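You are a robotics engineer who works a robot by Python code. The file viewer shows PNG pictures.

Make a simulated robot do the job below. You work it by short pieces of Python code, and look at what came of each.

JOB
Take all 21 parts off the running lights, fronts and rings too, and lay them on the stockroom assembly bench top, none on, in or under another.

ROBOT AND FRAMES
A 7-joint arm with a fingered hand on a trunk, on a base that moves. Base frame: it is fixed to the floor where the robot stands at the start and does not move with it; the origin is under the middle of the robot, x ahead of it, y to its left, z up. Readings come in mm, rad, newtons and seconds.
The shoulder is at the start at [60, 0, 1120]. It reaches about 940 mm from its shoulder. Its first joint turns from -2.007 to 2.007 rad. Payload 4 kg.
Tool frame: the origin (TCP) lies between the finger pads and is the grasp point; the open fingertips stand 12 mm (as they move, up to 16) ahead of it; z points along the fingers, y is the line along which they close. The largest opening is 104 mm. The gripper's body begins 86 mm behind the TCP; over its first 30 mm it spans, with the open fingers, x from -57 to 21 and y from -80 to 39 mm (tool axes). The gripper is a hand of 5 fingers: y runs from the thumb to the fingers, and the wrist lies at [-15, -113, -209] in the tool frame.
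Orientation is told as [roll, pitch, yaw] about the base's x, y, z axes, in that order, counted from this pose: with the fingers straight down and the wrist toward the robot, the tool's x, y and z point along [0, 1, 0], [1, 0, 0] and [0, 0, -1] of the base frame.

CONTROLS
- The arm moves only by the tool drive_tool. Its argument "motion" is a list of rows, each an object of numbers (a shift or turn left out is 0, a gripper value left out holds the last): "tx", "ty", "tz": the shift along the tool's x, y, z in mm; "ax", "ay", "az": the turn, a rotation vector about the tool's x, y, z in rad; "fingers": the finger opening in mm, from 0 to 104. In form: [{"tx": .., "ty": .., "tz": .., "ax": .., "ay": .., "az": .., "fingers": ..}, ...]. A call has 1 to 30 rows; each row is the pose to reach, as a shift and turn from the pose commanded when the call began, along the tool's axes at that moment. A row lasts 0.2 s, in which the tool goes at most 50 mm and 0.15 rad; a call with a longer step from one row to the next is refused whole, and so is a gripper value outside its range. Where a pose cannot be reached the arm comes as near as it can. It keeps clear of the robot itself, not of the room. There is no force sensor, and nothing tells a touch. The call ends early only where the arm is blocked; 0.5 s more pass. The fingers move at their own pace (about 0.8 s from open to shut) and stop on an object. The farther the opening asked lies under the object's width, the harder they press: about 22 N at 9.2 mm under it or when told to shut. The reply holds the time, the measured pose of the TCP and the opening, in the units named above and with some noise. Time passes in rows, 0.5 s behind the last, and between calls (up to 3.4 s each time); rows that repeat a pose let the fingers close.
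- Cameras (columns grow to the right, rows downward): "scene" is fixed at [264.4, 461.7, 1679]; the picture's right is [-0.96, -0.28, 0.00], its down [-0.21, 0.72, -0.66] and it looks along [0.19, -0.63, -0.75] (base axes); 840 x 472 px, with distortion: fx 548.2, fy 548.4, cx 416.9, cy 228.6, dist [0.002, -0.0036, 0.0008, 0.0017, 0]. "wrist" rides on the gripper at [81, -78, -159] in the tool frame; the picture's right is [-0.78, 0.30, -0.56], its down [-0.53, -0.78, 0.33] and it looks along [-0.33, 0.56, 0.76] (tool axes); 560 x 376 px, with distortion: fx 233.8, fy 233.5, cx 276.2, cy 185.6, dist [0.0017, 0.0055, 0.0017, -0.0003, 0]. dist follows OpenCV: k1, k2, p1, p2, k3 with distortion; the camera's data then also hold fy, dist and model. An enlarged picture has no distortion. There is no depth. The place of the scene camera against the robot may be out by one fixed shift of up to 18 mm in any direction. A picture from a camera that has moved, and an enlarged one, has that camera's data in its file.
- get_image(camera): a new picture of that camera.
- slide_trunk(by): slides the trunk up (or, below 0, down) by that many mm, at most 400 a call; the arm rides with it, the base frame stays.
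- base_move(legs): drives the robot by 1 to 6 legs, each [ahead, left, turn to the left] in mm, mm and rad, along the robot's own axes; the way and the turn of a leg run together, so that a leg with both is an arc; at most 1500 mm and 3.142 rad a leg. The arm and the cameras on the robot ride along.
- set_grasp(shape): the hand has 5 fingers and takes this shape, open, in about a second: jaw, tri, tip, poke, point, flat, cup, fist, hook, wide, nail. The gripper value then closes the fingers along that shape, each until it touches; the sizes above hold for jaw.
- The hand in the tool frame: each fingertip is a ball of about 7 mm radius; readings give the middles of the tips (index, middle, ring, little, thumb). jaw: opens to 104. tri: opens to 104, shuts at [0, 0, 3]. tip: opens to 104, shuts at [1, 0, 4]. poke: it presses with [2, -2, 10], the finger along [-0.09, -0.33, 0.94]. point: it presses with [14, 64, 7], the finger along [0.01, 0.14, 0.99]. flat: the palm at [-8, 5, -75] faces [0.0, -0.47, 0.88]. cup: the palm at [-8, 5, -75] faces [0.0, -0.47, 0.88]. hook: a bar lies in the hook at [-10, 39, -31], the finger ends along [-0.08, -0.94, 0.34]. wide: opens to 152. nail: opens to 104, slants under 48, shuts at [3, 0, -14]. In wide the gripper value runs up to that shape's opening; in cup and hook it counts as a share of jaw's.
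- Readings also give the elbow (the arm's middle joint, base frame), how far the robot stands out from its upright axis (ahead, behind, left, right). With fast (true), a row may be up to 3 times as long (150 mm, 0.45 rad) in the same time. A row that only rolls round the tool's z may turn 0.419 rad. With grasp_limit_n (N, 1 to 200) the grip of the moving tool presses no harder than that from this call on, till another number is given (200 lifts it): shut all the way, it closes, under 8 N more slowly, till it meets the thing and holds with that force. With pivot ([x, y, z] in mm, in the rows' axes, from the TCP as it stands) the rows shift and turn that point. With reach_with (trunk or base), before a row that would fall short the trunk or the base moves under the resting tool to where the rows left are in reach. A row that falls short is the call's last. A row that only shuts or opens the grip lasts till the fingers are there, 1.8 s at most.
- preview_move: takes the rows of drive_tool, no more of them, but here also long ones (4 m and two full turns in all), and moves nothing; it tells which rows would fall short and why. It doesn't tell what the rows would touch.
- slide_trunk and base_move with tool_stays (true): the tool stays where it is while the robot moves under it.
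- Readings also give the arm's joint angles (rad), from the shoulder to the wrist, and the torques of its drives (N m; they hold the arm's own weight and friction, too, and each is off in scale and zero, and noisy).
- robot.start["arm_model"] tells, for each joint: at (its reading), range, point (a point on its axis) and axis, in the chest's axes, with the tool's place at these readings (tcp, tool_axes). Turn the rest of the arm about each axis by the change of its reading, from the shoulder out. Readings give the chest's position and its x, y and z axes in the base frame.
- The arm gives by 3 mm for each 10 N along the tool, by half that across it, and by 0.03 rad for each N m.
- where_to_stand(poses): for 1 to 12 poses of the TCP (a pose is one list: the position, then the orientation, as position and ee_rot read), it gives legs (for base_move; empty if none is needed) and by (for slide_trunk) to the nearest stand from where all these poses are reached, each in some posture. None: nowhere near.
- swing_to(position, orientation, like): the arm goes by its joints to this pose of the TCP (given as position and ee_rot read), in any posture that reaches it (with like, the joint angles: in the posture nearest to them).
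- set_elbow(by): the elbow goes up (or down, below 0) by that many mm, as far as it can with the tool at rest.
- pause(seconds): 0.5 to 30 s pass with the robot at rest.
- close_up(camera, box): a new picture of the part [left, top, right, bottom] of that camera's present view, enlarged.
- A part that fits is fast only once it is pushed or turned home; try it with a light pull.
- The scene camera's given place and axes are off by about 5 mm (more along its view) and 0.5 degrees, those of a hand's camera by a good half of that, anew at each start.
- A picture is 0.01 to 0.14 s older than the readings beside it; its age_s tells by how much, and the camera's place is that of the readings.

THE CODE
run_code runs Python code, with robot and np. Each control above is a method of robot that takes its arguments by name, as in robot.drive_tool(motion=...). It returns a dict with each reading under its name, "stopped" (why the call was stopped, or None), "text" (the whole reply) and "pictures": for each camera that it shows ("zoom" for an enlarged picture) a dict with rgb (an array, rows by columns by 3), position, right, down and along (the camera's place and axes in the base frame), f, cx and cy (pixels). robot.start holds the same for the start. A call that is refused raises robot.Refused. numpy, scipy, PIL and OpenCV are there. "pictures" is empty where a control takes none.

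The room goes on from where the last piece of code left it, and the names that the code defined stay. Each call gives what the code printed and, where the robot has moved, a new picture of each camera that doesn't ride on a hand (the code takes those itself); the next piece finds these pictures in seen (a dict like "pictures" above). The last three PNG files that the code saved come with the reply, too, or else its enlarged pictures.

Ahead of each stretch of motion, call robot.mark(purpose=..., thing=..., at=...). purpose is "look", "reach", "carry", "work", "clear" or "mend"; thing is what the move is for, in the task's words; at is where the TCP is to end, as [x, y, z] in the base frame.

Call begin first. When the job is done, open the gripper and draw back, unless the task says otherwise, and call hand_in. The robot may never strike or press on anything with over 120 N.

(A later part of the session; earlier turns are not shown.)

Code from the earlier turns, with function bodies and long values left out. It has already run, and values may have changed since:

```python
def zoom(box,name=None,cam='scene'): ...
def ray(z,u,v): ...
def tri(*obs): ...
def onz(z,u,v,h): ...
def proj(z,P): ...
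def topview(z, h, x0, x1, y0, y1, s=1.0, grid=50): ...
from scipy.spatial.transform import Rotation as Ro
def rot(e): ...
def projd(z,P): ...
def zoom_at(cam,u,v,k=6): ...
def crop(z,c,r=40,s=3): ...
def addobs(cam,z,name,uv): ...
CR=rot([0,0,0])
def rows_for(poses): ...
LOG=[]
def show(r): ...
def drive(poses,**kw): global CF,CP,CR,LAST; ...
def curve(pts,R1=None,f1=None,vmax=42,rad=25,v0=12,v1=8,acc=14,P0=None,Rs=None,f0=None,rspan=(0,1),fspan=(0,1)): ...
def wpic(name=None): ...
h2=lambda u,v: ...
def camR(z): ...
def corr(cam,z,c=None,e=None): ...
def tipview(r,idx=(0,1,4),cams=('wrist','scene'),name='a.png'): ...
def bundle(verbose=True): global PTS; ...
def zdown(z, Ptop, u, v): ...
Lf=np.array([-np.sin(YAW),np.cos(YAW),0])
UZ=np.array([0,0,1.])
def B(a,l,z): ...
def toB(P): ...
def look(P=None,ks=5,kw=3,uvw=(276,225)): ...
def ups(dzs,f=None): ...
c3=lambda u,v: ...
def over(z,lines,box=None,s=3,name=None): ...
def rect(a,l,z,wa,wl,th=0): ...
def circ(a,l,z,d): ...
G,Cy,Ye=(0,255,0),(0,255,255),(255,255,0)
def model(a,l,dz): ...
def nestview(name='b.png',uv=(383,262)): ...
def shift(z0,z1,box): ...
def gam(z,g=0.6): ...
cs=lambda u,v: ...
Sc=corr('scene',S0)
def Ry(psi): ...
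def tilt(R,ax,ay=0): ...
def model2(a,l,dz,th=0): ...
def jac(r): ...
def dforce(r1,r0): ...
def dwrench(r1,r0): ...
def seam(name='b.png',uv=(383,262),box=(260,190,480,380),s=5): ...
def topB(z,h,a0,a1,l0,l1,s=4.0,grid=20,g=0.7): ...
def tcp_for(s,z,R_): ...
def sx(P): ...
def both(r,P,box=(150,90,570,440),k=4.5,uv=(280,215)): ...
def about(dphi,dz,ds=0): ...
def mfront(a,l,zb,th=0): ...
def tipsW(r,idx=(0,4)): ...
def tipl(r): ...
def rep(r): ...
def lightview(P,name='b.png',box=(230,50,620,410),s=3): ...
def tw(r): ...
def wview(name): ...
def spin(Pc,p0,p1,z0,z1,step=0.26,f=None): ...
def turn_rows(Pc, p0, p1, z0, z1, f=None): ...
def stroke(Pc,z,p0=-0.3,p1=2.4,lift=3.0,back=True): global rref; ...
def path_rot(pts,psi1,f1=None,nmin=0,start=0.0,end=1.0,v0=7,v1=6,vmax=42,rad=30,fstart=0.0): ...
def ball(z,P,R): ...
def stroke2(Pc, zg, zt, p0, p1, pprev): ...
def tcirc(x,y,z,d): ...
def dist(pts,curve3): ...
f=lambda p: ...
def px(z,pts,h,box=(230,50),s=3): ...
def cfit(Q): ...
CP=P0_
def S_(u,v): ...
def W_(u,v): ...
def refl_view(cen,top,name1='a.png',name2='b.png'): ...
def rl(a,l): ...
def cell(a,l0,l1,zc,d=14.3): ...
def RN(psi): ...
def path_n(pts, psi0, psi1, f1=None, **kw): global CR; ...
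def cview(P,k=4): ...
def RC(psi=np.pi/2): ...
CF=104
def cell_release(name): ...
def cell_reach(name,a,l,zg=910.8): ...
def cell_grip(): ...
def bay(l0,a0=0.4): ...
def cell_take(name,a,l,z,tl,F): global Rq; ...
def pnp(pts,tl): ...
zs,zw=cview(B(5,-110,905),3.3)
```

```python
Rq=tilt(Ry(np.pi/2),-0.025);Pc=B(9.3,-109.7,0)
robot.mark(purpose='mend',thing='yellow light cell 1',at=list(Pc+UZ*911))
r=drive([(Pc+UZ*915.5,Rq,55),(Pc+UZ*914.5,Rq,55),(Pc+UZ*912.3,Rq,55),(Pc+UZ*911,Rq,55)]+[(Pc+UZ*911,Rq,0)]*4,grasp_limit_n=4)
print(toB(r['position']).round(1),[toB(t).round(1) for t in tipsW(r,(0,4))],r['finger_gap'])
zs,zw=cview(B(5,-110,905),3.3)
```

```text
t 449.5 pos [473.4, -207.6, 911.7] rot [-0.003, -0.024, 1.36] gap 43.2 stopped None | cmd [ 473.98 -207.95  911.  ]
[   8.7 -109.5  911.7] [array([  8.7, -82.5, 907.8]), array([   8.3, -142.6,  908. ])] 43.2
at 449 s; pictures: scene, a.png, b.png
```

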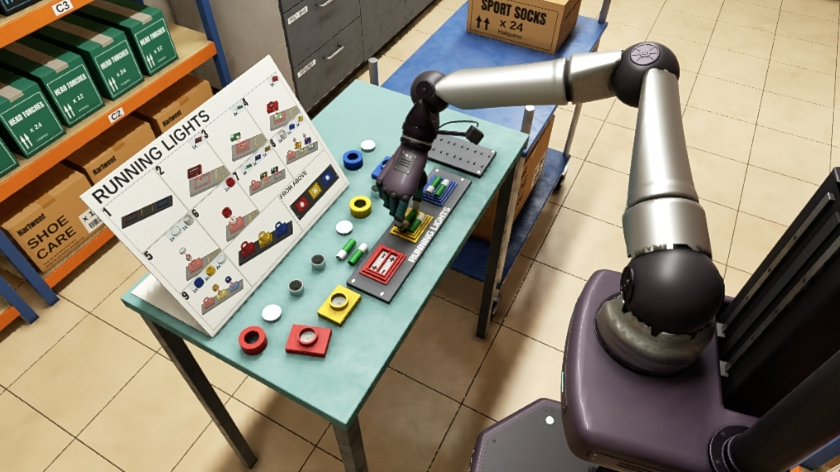

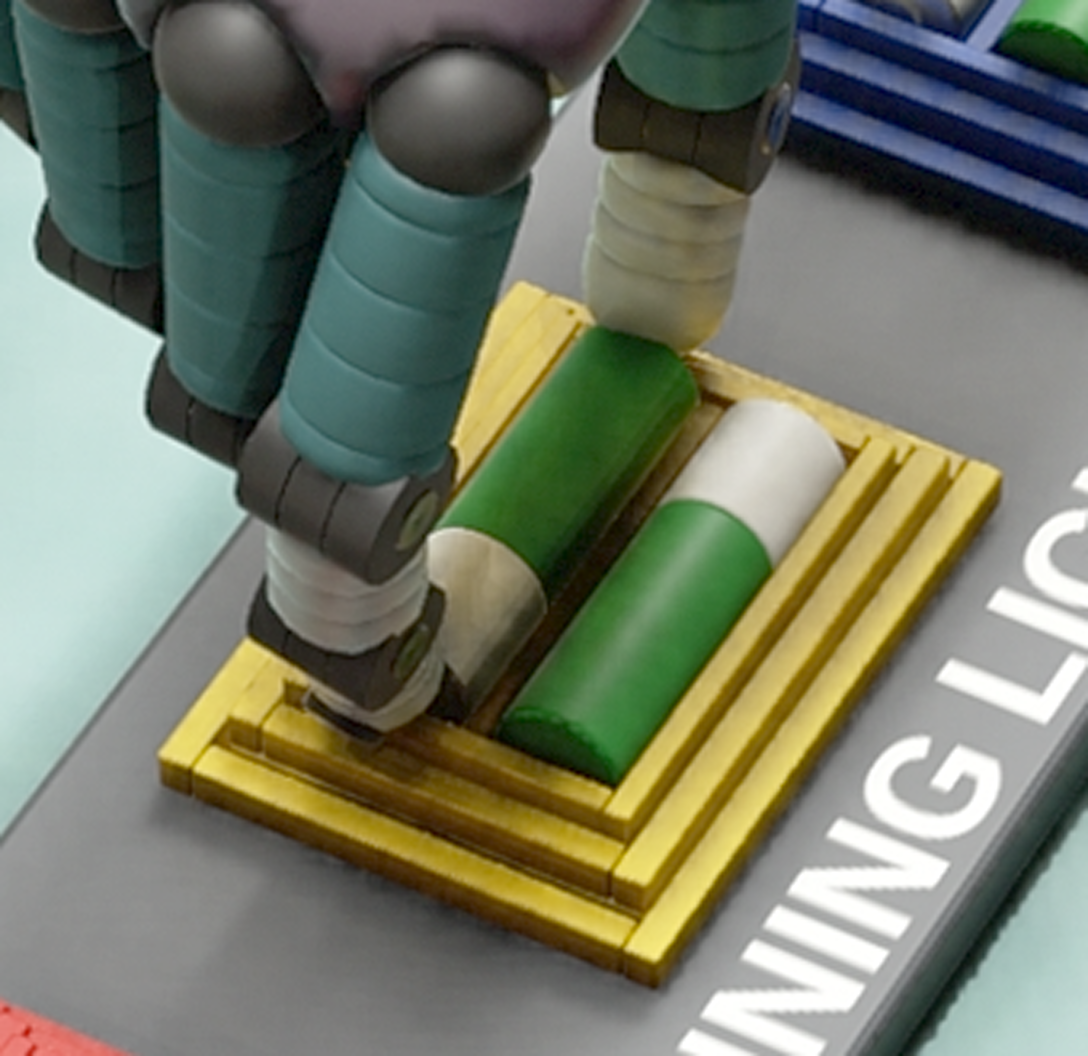

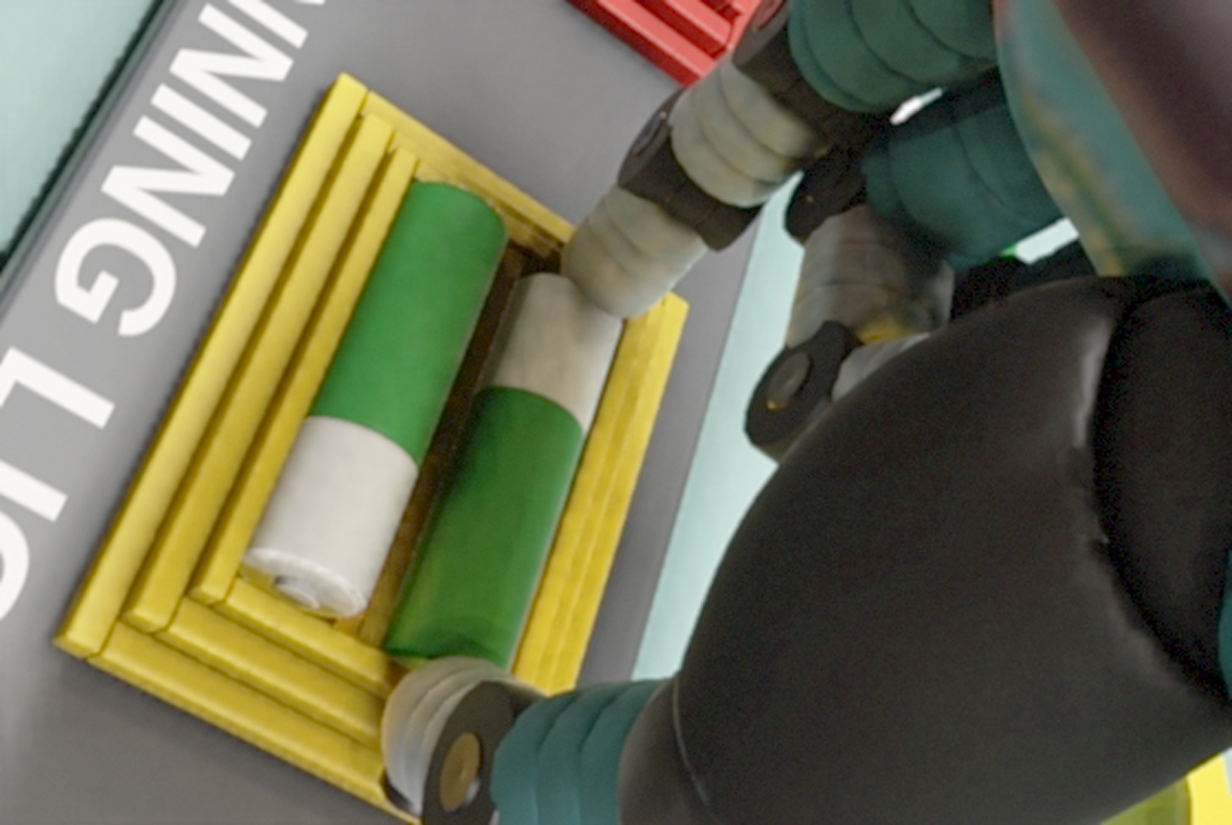

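```python
robot.mark(purpose='carry',thing='yellow light cell 1',at=list(B(80,-110,897.8)))
r=drive(ups([0.7,1.4,2.2,3.2,4.5]))
print(toB(r['position']).round(1),[toB(t).round(1) for t in tipsW(r,(0,4))],r['finger_gap'])
zs,zw=cview(B(5,-110,905),3.3)
```

```text
t 450.9 pos [472.8, -208.0, 916.9] rot [-0.003, -0.022, 1.36] gap 43.3 stopped None | cmd [ 473.98 -207.95  915.5 ]
[   8.2 -110.   916.9] [array([  8.2, -83. , 913. ]), array([   8.5, -141.8,  912.8])] 43.3
at 451 s; pictures: scene, a.png, b.png
```

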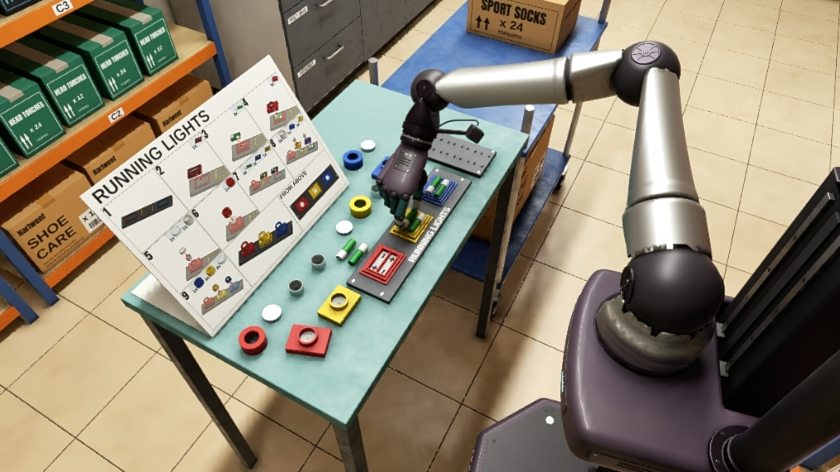

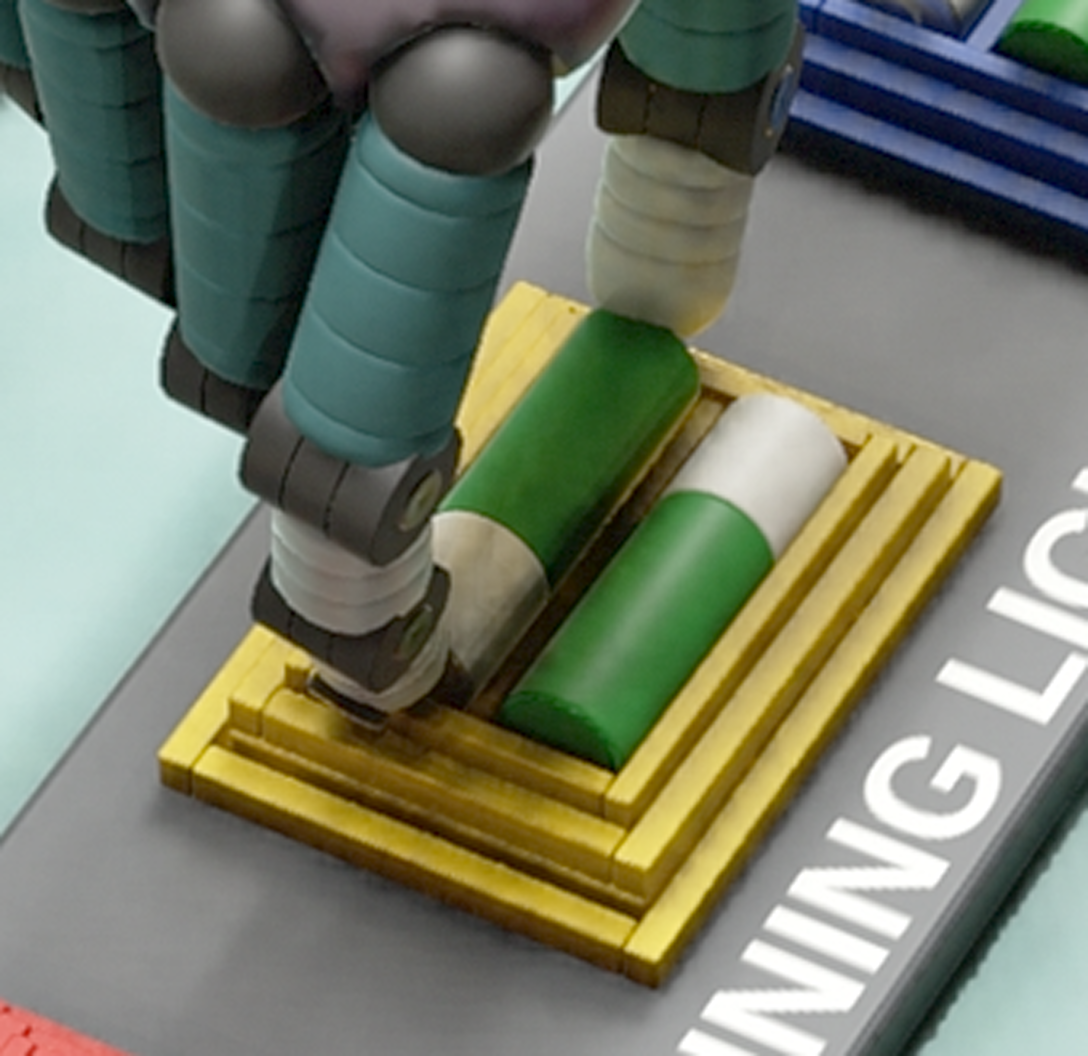

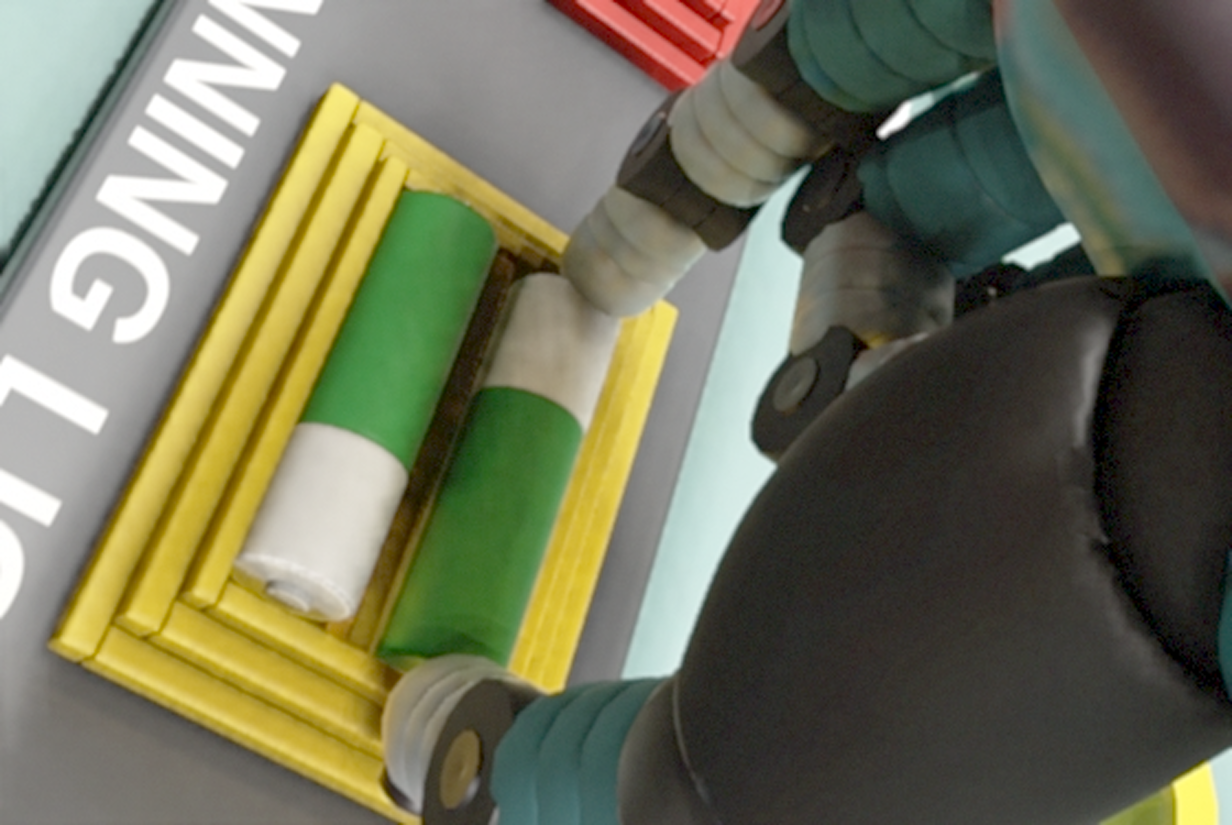

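```python
robot.mark(purpose='mend',thing='yellow light back',at=list(CP+Lf*1.2))
r=drive([(CP+Lf*0.6,CR,None),(CP+Lf*1.2,CR,None)],grasp_limit_n=2.5)
print(toB(r['position']).round(1),[toB(t).round(1) for t in tipsW(r,(0,4))],r['finger_gap'])
zs,zw=cview(B(5,-110,905),3.3)
```

```text
t 451.8 pos [473.4, -207.3, 915.6] rot [-0.003, -0.022, 1.36] gap 44.1 stopped None | cmd [ 474.23 -206.77  915.5 ]
[   8.6 -109.2  915.6] [array([  8.9, -83.4, 912.3]), array([   7.9, -142.5,  911.8])] 44.1
at 452 s; pictures: scene, a.png, b.png
```

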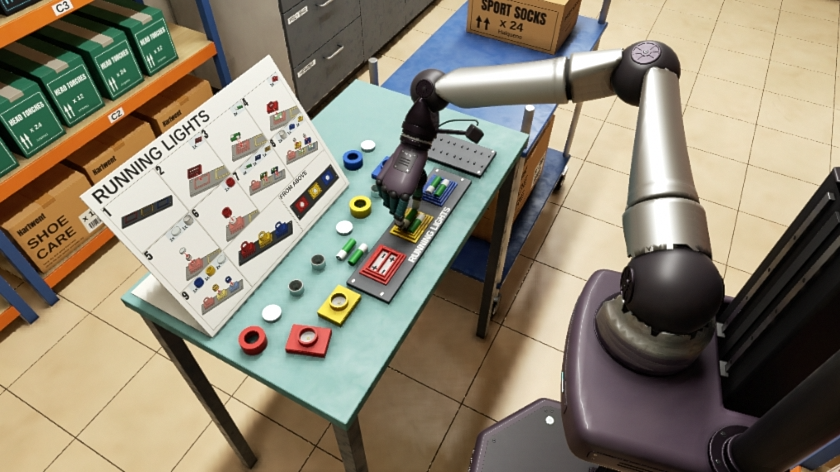

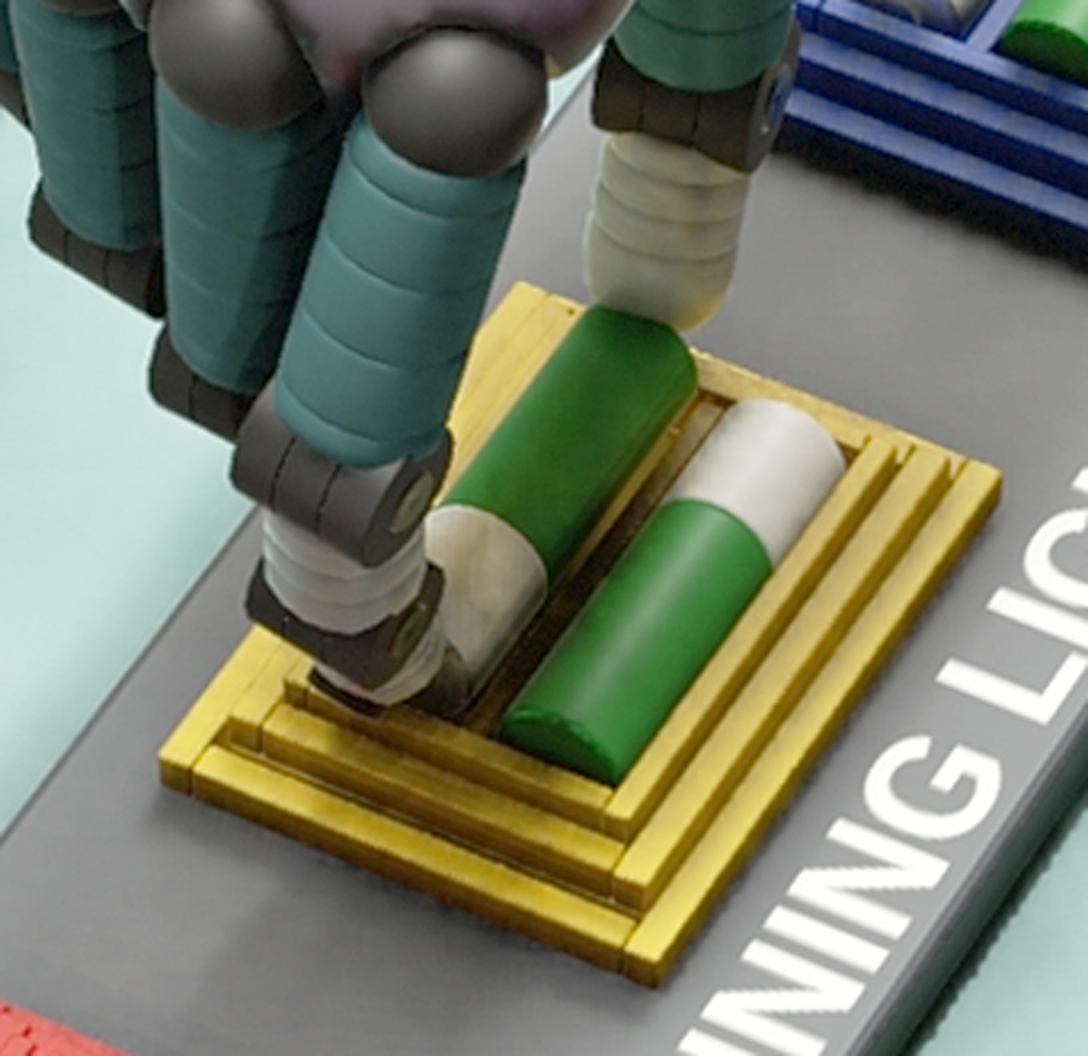

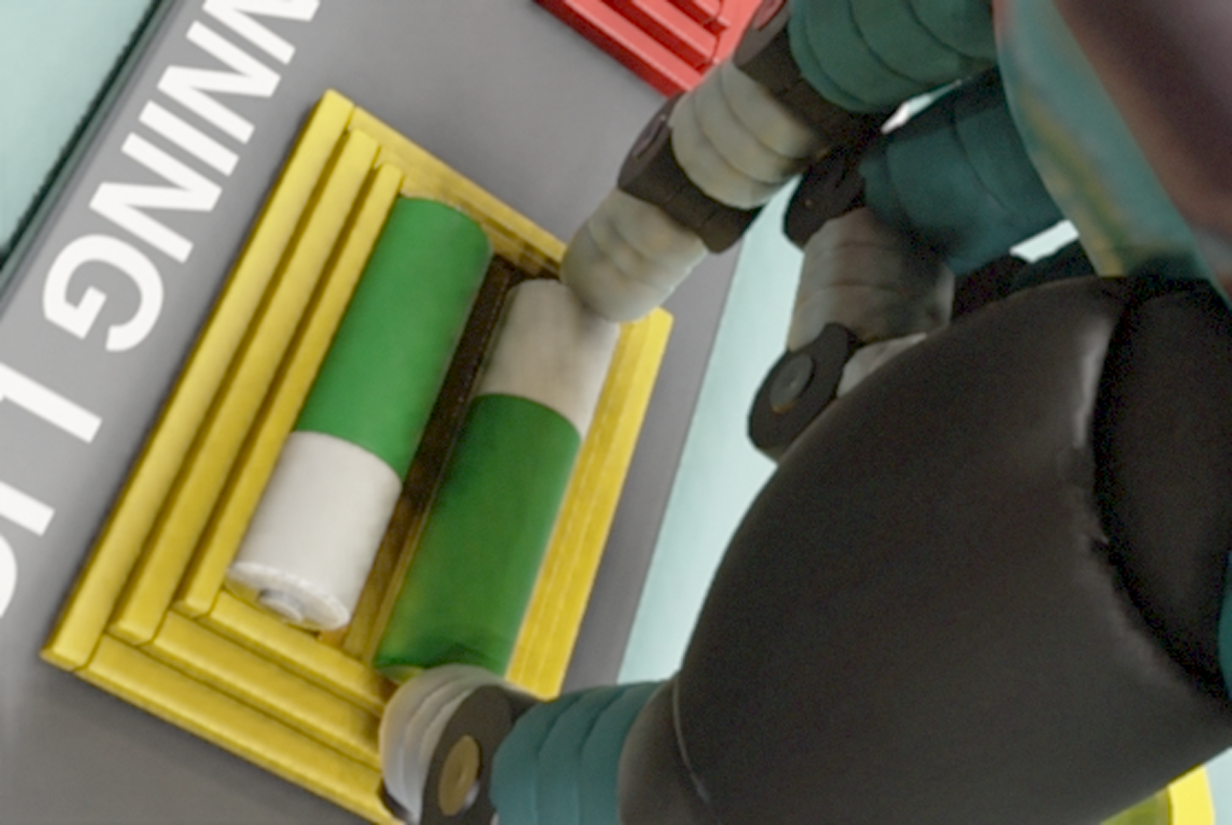

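```python
print([ (toB(t)-toB(r['position'])).round(0) for t in tipsW(r,range(5))])
Pc_=np.array([CP[0],CP[1],0]);Pt=B(79,-110,0)
robot.mark(purpose='carry',thing='yellow light cell 1',at=list(Pt+UZ*897.8))
r=drive(curve([Pc_+UZ*928,Pt+UZ*925,Pt+UZ*897.8],rad=14,v0=5,v1=3,vmax=22),grasp_limit_n=3)
print(toB(r['position']).round(1),[toB(t).round(1) for t in tipsW(r,(0,4))],r['finger_gap'])
zs,zw=cview(B(70,-110,895),3.3)
```

```text
[array([ 0., 26., -3.]), array([ 8., -5., 53.]), array([25., -7., 61.]), array([37., -9., 66.]), array([ -1., -33.,  -4.])]
t 453.6 pos [541.7, -222.7, 899.0] rot [-0.001, -0.024, 1.362] gap 43.3 stopped None | cmd [ 542.11 -222.68  897.8 ]
[  78.6 -110.1  899. ] [array([ 78.8, -84.3, 895.7]), array([  78. , -143.4,  895.1])] 43.3
at 454 s; pictures: scene, a.png, b.png
```

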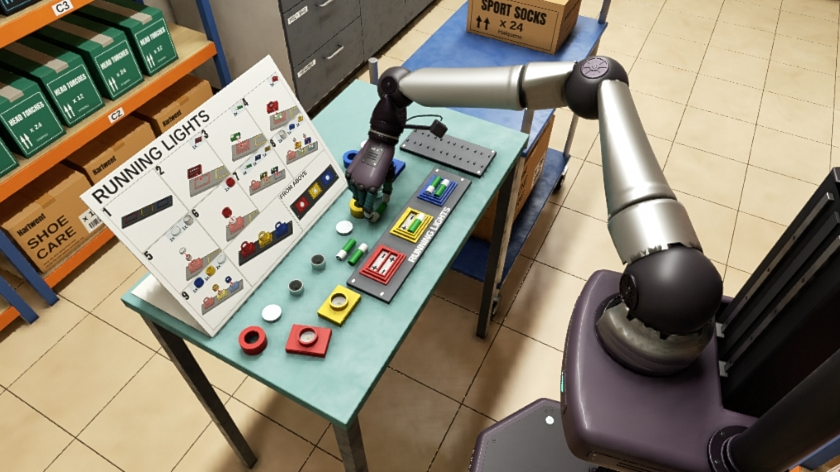

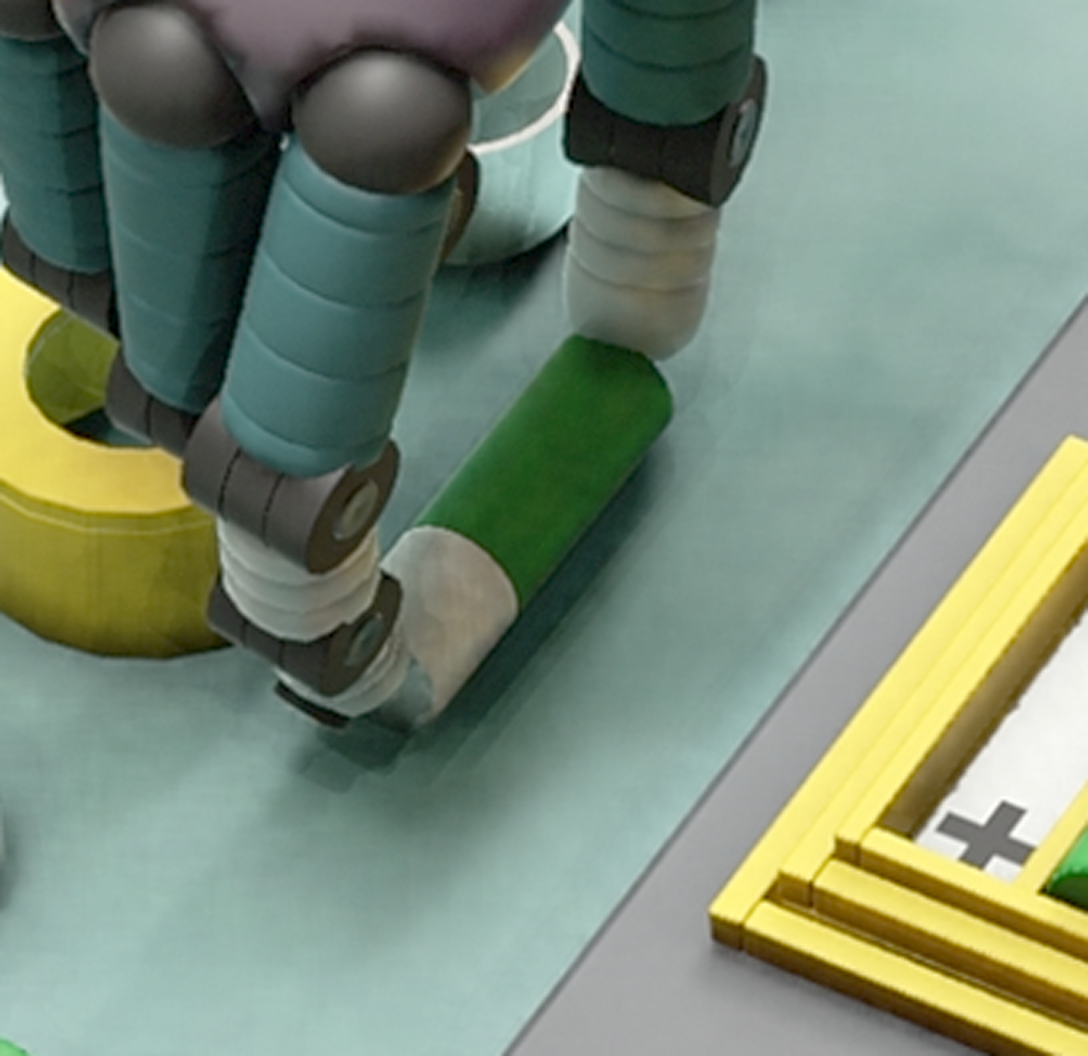

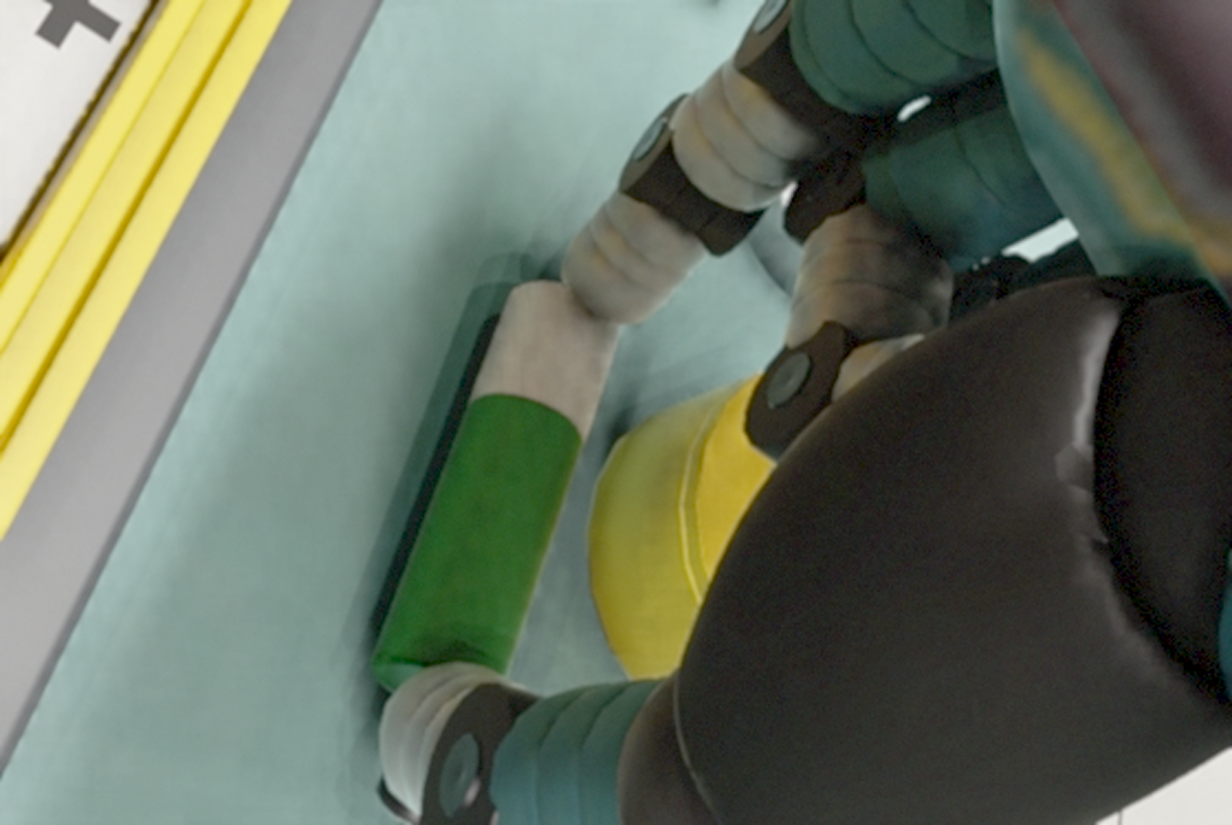

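```python
zs=corr('scene',zoom_at('scene',*projd(Sc,B(0,-110,902)),6))
ov=[(rect(0.0,-110.2,903.3,39.5,57.3),G),(rect(0.0,-110.2,896.3,57,75),G)]+cell(-9.5,-110.2+24.9,-110.2-24.2,902)
over(gam(zs),ov,(270,110,570,370),3.8,'a.png')
zs=corr('scene',zoom_at('scene',*projd(Sc,B(0,-220,902)),6))
ov=[(rect(0.4,-219.8,903.3,39.5,57.3),G),(rect(0.4,-219.8,896.3,57,75),G)]+cell(-9.3,-219.8+24.9,-219.8-24.2,902)+cell(9.4,-219.8+24.2,-219.8-24.9,902)
over(gam(zs),ov,(270,110,570,370),3.8,'b.png')
```

```text
at 454 s; pictures: a.png, b.png
```

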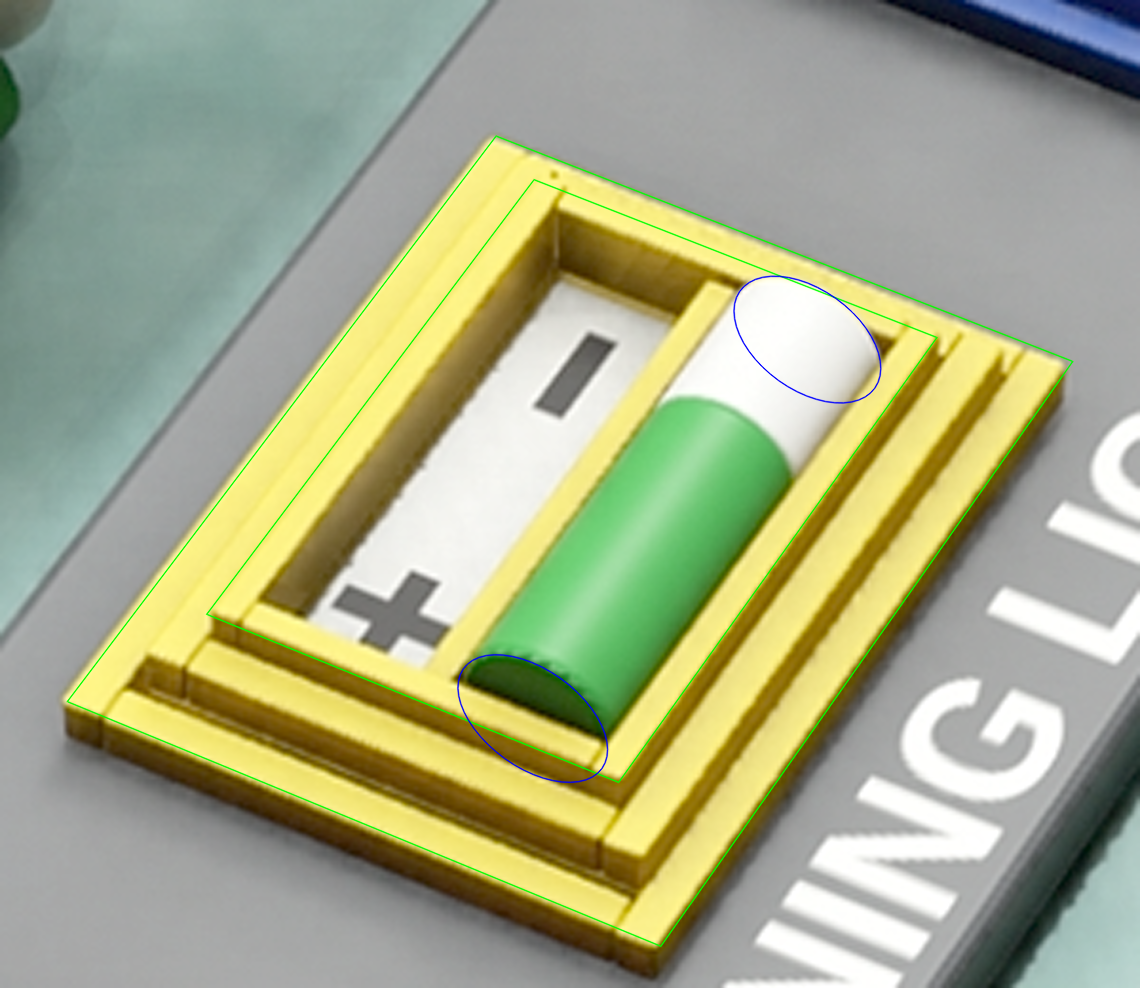

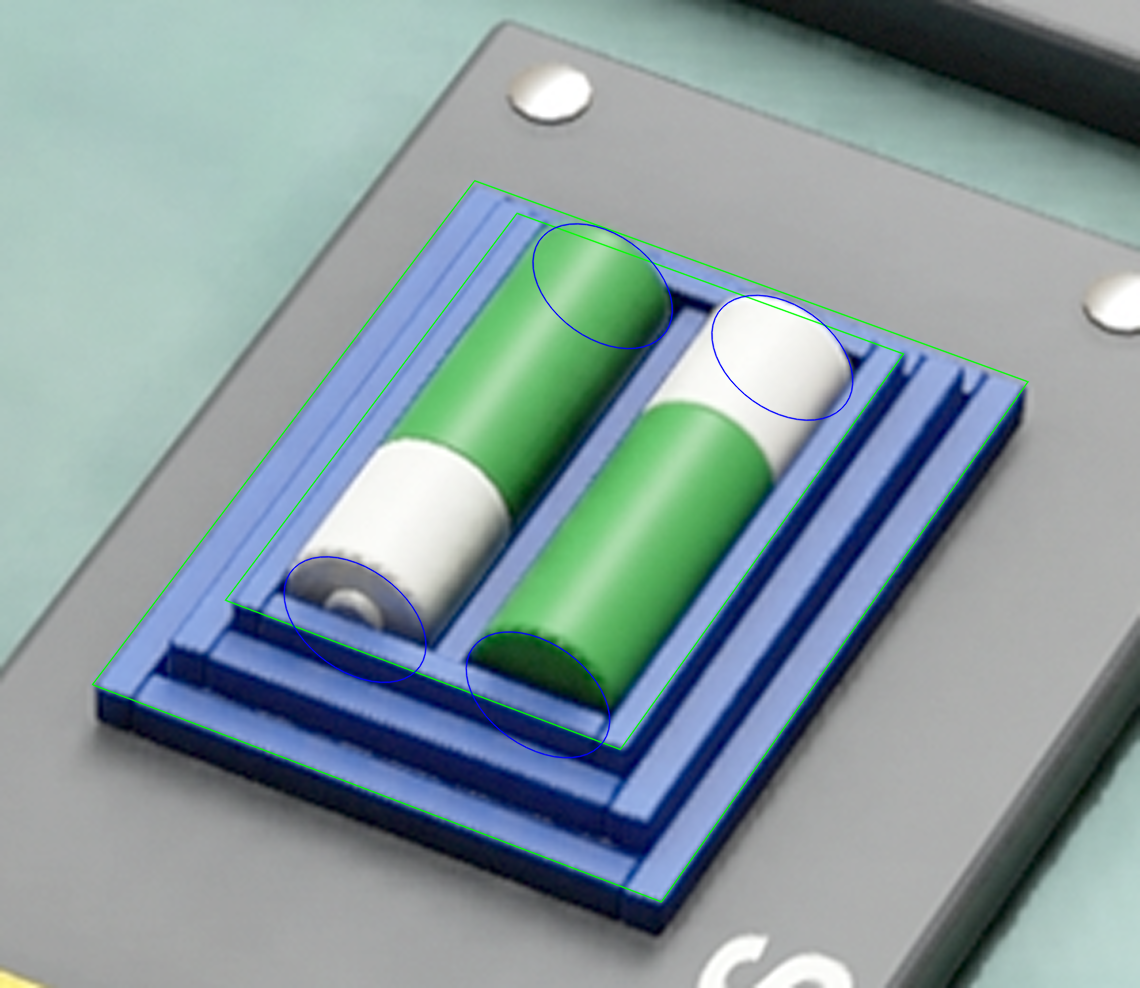

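```python
cell_release('yellow light cell 1')
Pc,r=cell_take('yellow light cell 2',-9.3,-109.4,911.6,0.010,4.5)
robot.mark(purpose='carry',thing='yellow light cell 2',at=list(B(56,-110,897.8)))
r=drive(ups([0.8,1.7,2.8,4.5]))
print(toB(r['position']).round(1),[toB(t).round(1) for t in tipsW(r,(0,4))],r['finger_gap'])
zs,zw=cview(B(-5,-110,905),3.3)
```

```text
t 455.2 pos [542.9, -223.5, 896.1] rot [-0.001, -0.024, 1.362] gap 57.6 stopped None | cmd [ 542.11 -222.68  897.  ]
t 458.7 pos [455.8, -204.5, 911.8] rot [0.001, 0.007, 1.364] gap 44.7 stopped None | cmd [ 455.85 -203.8   911.6 ]
[  -9.2 -110.1  911.8] [array([ -8.6, -80.7, 908.1]), array([  -9.2, -140.8,  908.4])]
t 460.1 pos [456.1, -204.0, 916.8] rot [0.001, 0.009, 1.362] gap 40.6 stopped None | cmd [ 455.85 -203.8   916.1 ]
[  -9.  -109.5  916.8] [array([ -9.2, -82.7, 913. ]), array([  -9.4, -136.8,  914.2])] 40.6
at 460 s; pictures: scene, a.png, b.png
```

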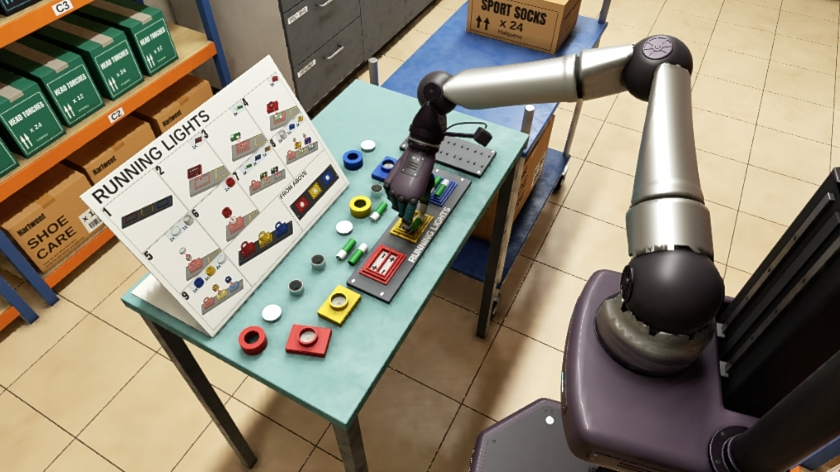

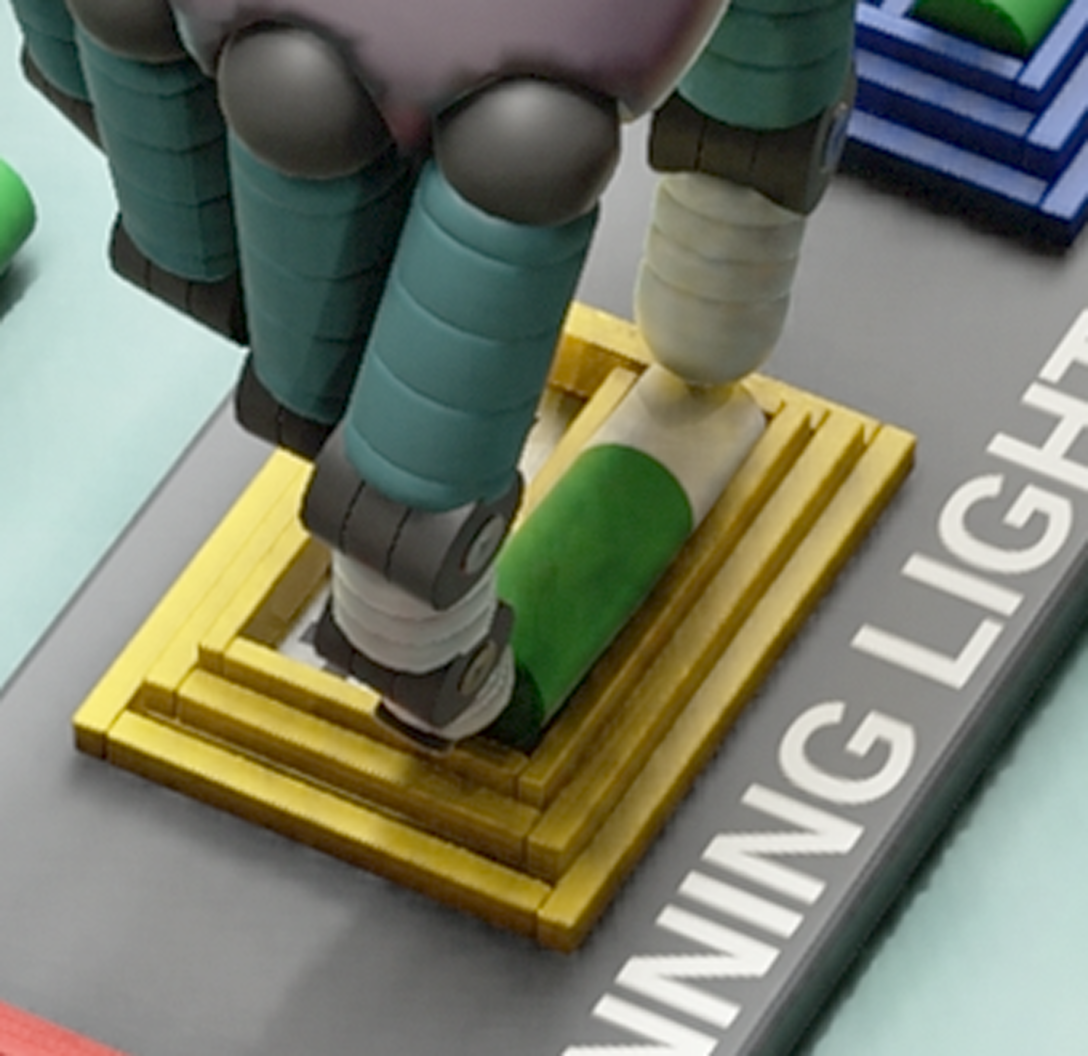

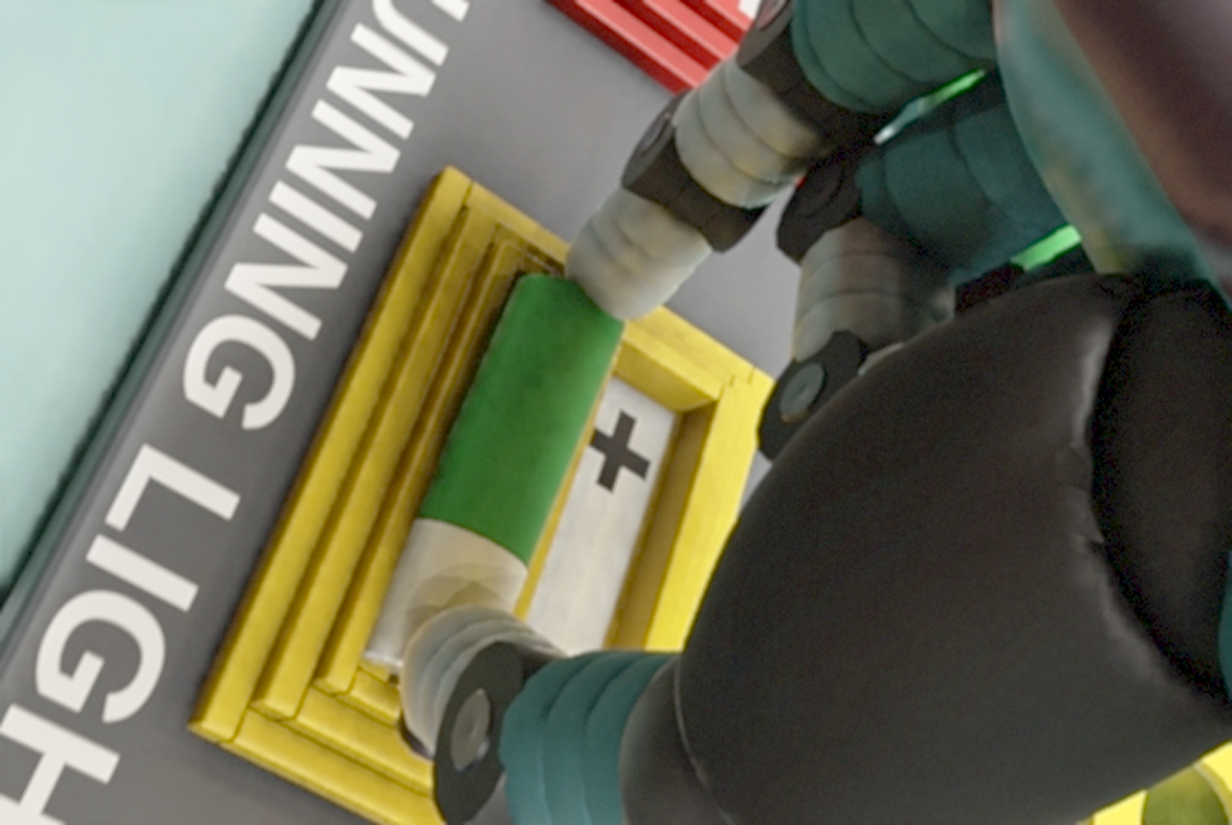

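```python
Rq=tilt(Ry(np.pi/2),0.014);Pc=B(-9.3,-108.2,0)
robot.mark(purpose='mend',thing='yellow light cell 2',at=list(Pc+UZ*911.8))
r=drive([(CP-UZ*1.5,CR,55),(Pc+UZ*913.8,Rq,55),(Pc+UZ*912.4,Rq,55),(Pc+UZ*911.8,Rq,55)]+[(Pc+UZ*911.8,Rq,0)]*4,grasp_limit_n=4.5)
print(toB(r['position']).round(1),[toB(t).round(1) for t in tipsW(r,(0,4))],r['finger_gap'])
zs,zw=cview(B(-5,-110,905),3.3)
```

```text
t 462.8 pos [454.9, -203.1, 911.9] rot [0.0, 0.017, 1.361] gap 44.0 stopped None | cmd [ 456.09 -202.63  911.8 ]
[ -10.4 -108.9  911.9] [array([-11. , -78.6, 907.1]), array([ -10.3, -138.2,  909.4])] 44.0
at 463 s; pictures: scene, a.png, b.png
```

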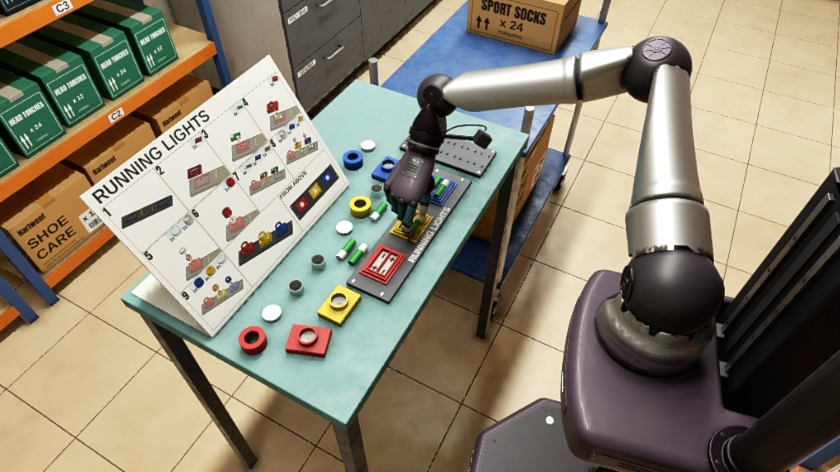

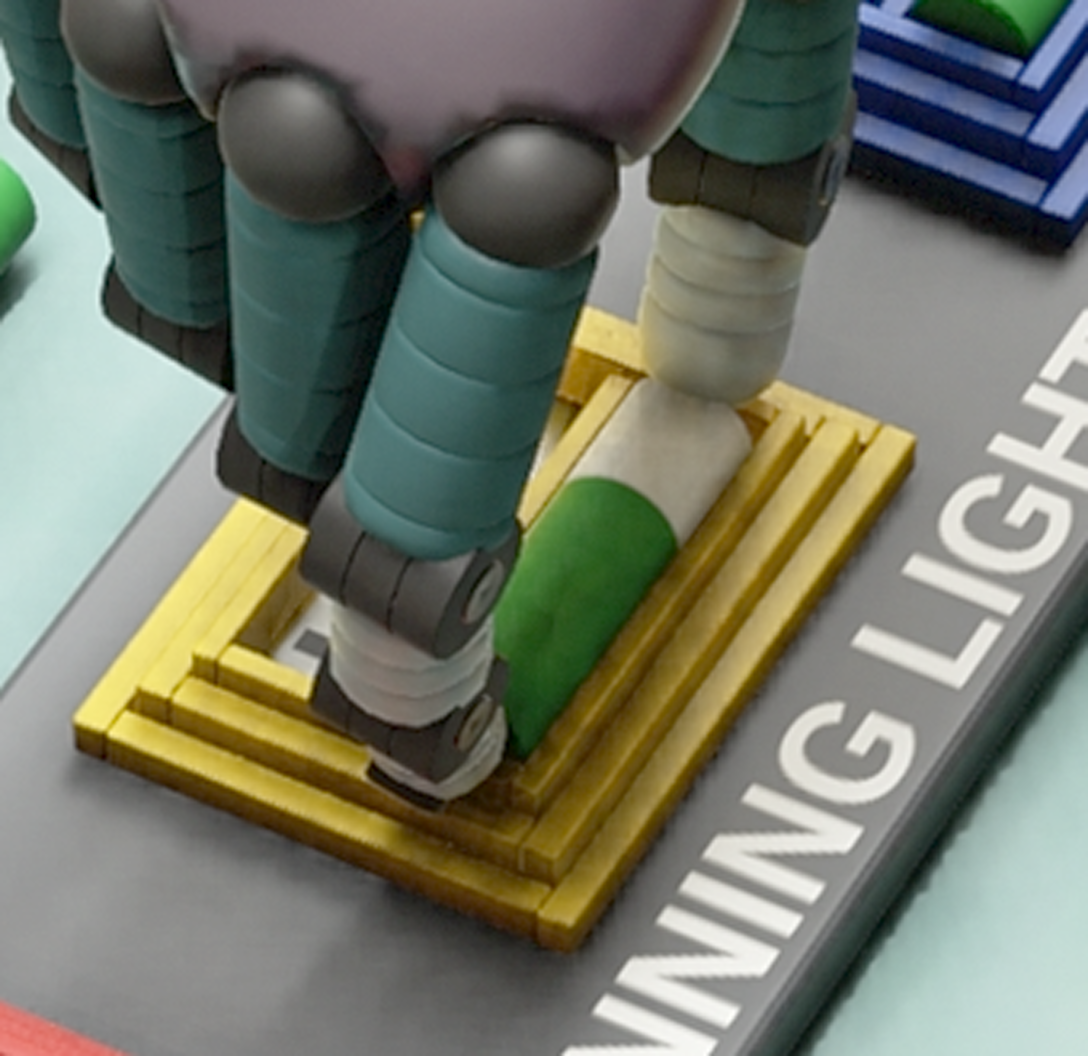

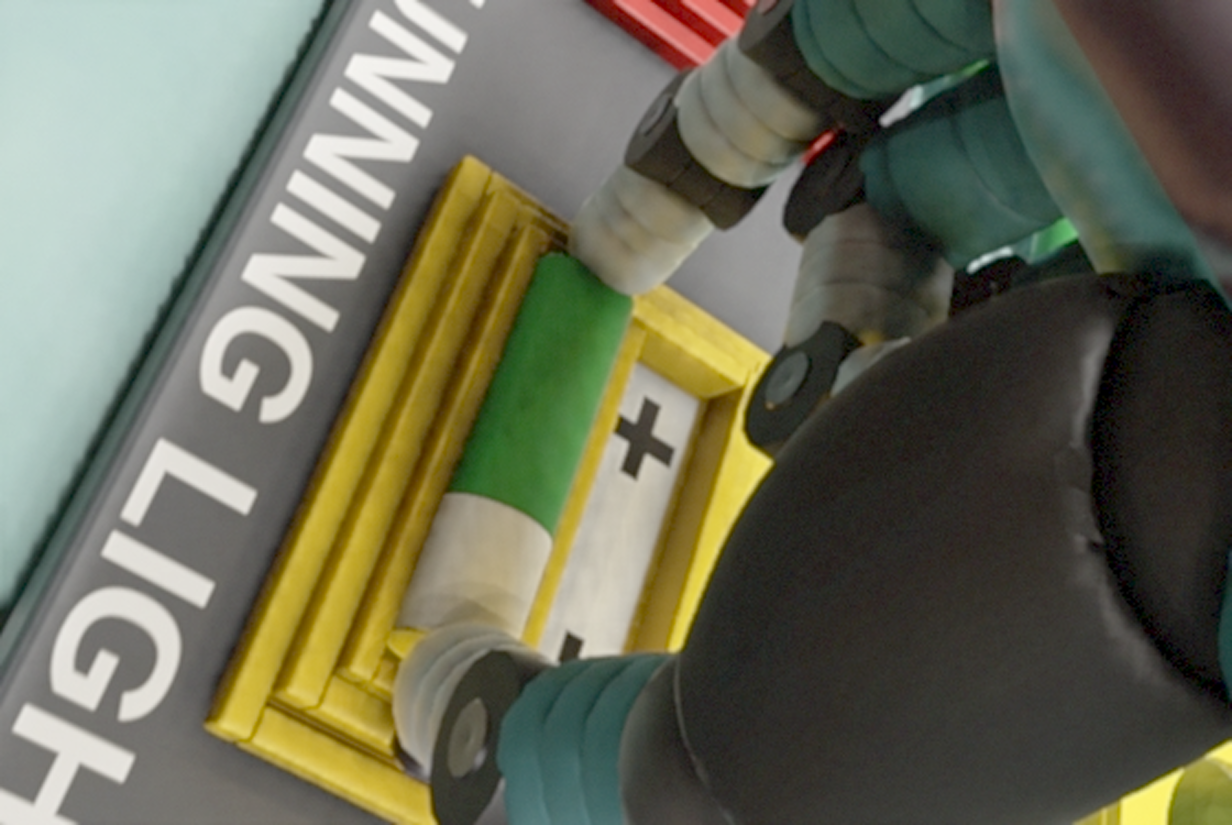

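```python
robot.mark(purpose='carry',thing='yellow light cell 2',at=list(B(56,-110,897.8)))
r=drive(ups([0.6,1.3,2.1,3.1,4.5]))
print(toB(r['position']).round(1),[toB(t).round(1) for t in tipsW(r,(0,4))],r['finger_gap'])
zs,zw=cview(B(-5,-110,905),3.3)
```

```text
t 464.3 pos [454.4, -202.7, 917.3] rot [0.0, 0.017, 1.361] gap 44.0 stopped None | cmd [ 456.09 -202.63  916.3 ]
[ -10.9 -108.6  917.3] [array([-11.6, -78.3, 912.5]), array([ -10.9, -137.9,  914.8])] 44.0
at 464 s; pictures: scene, a.png, b.png
```

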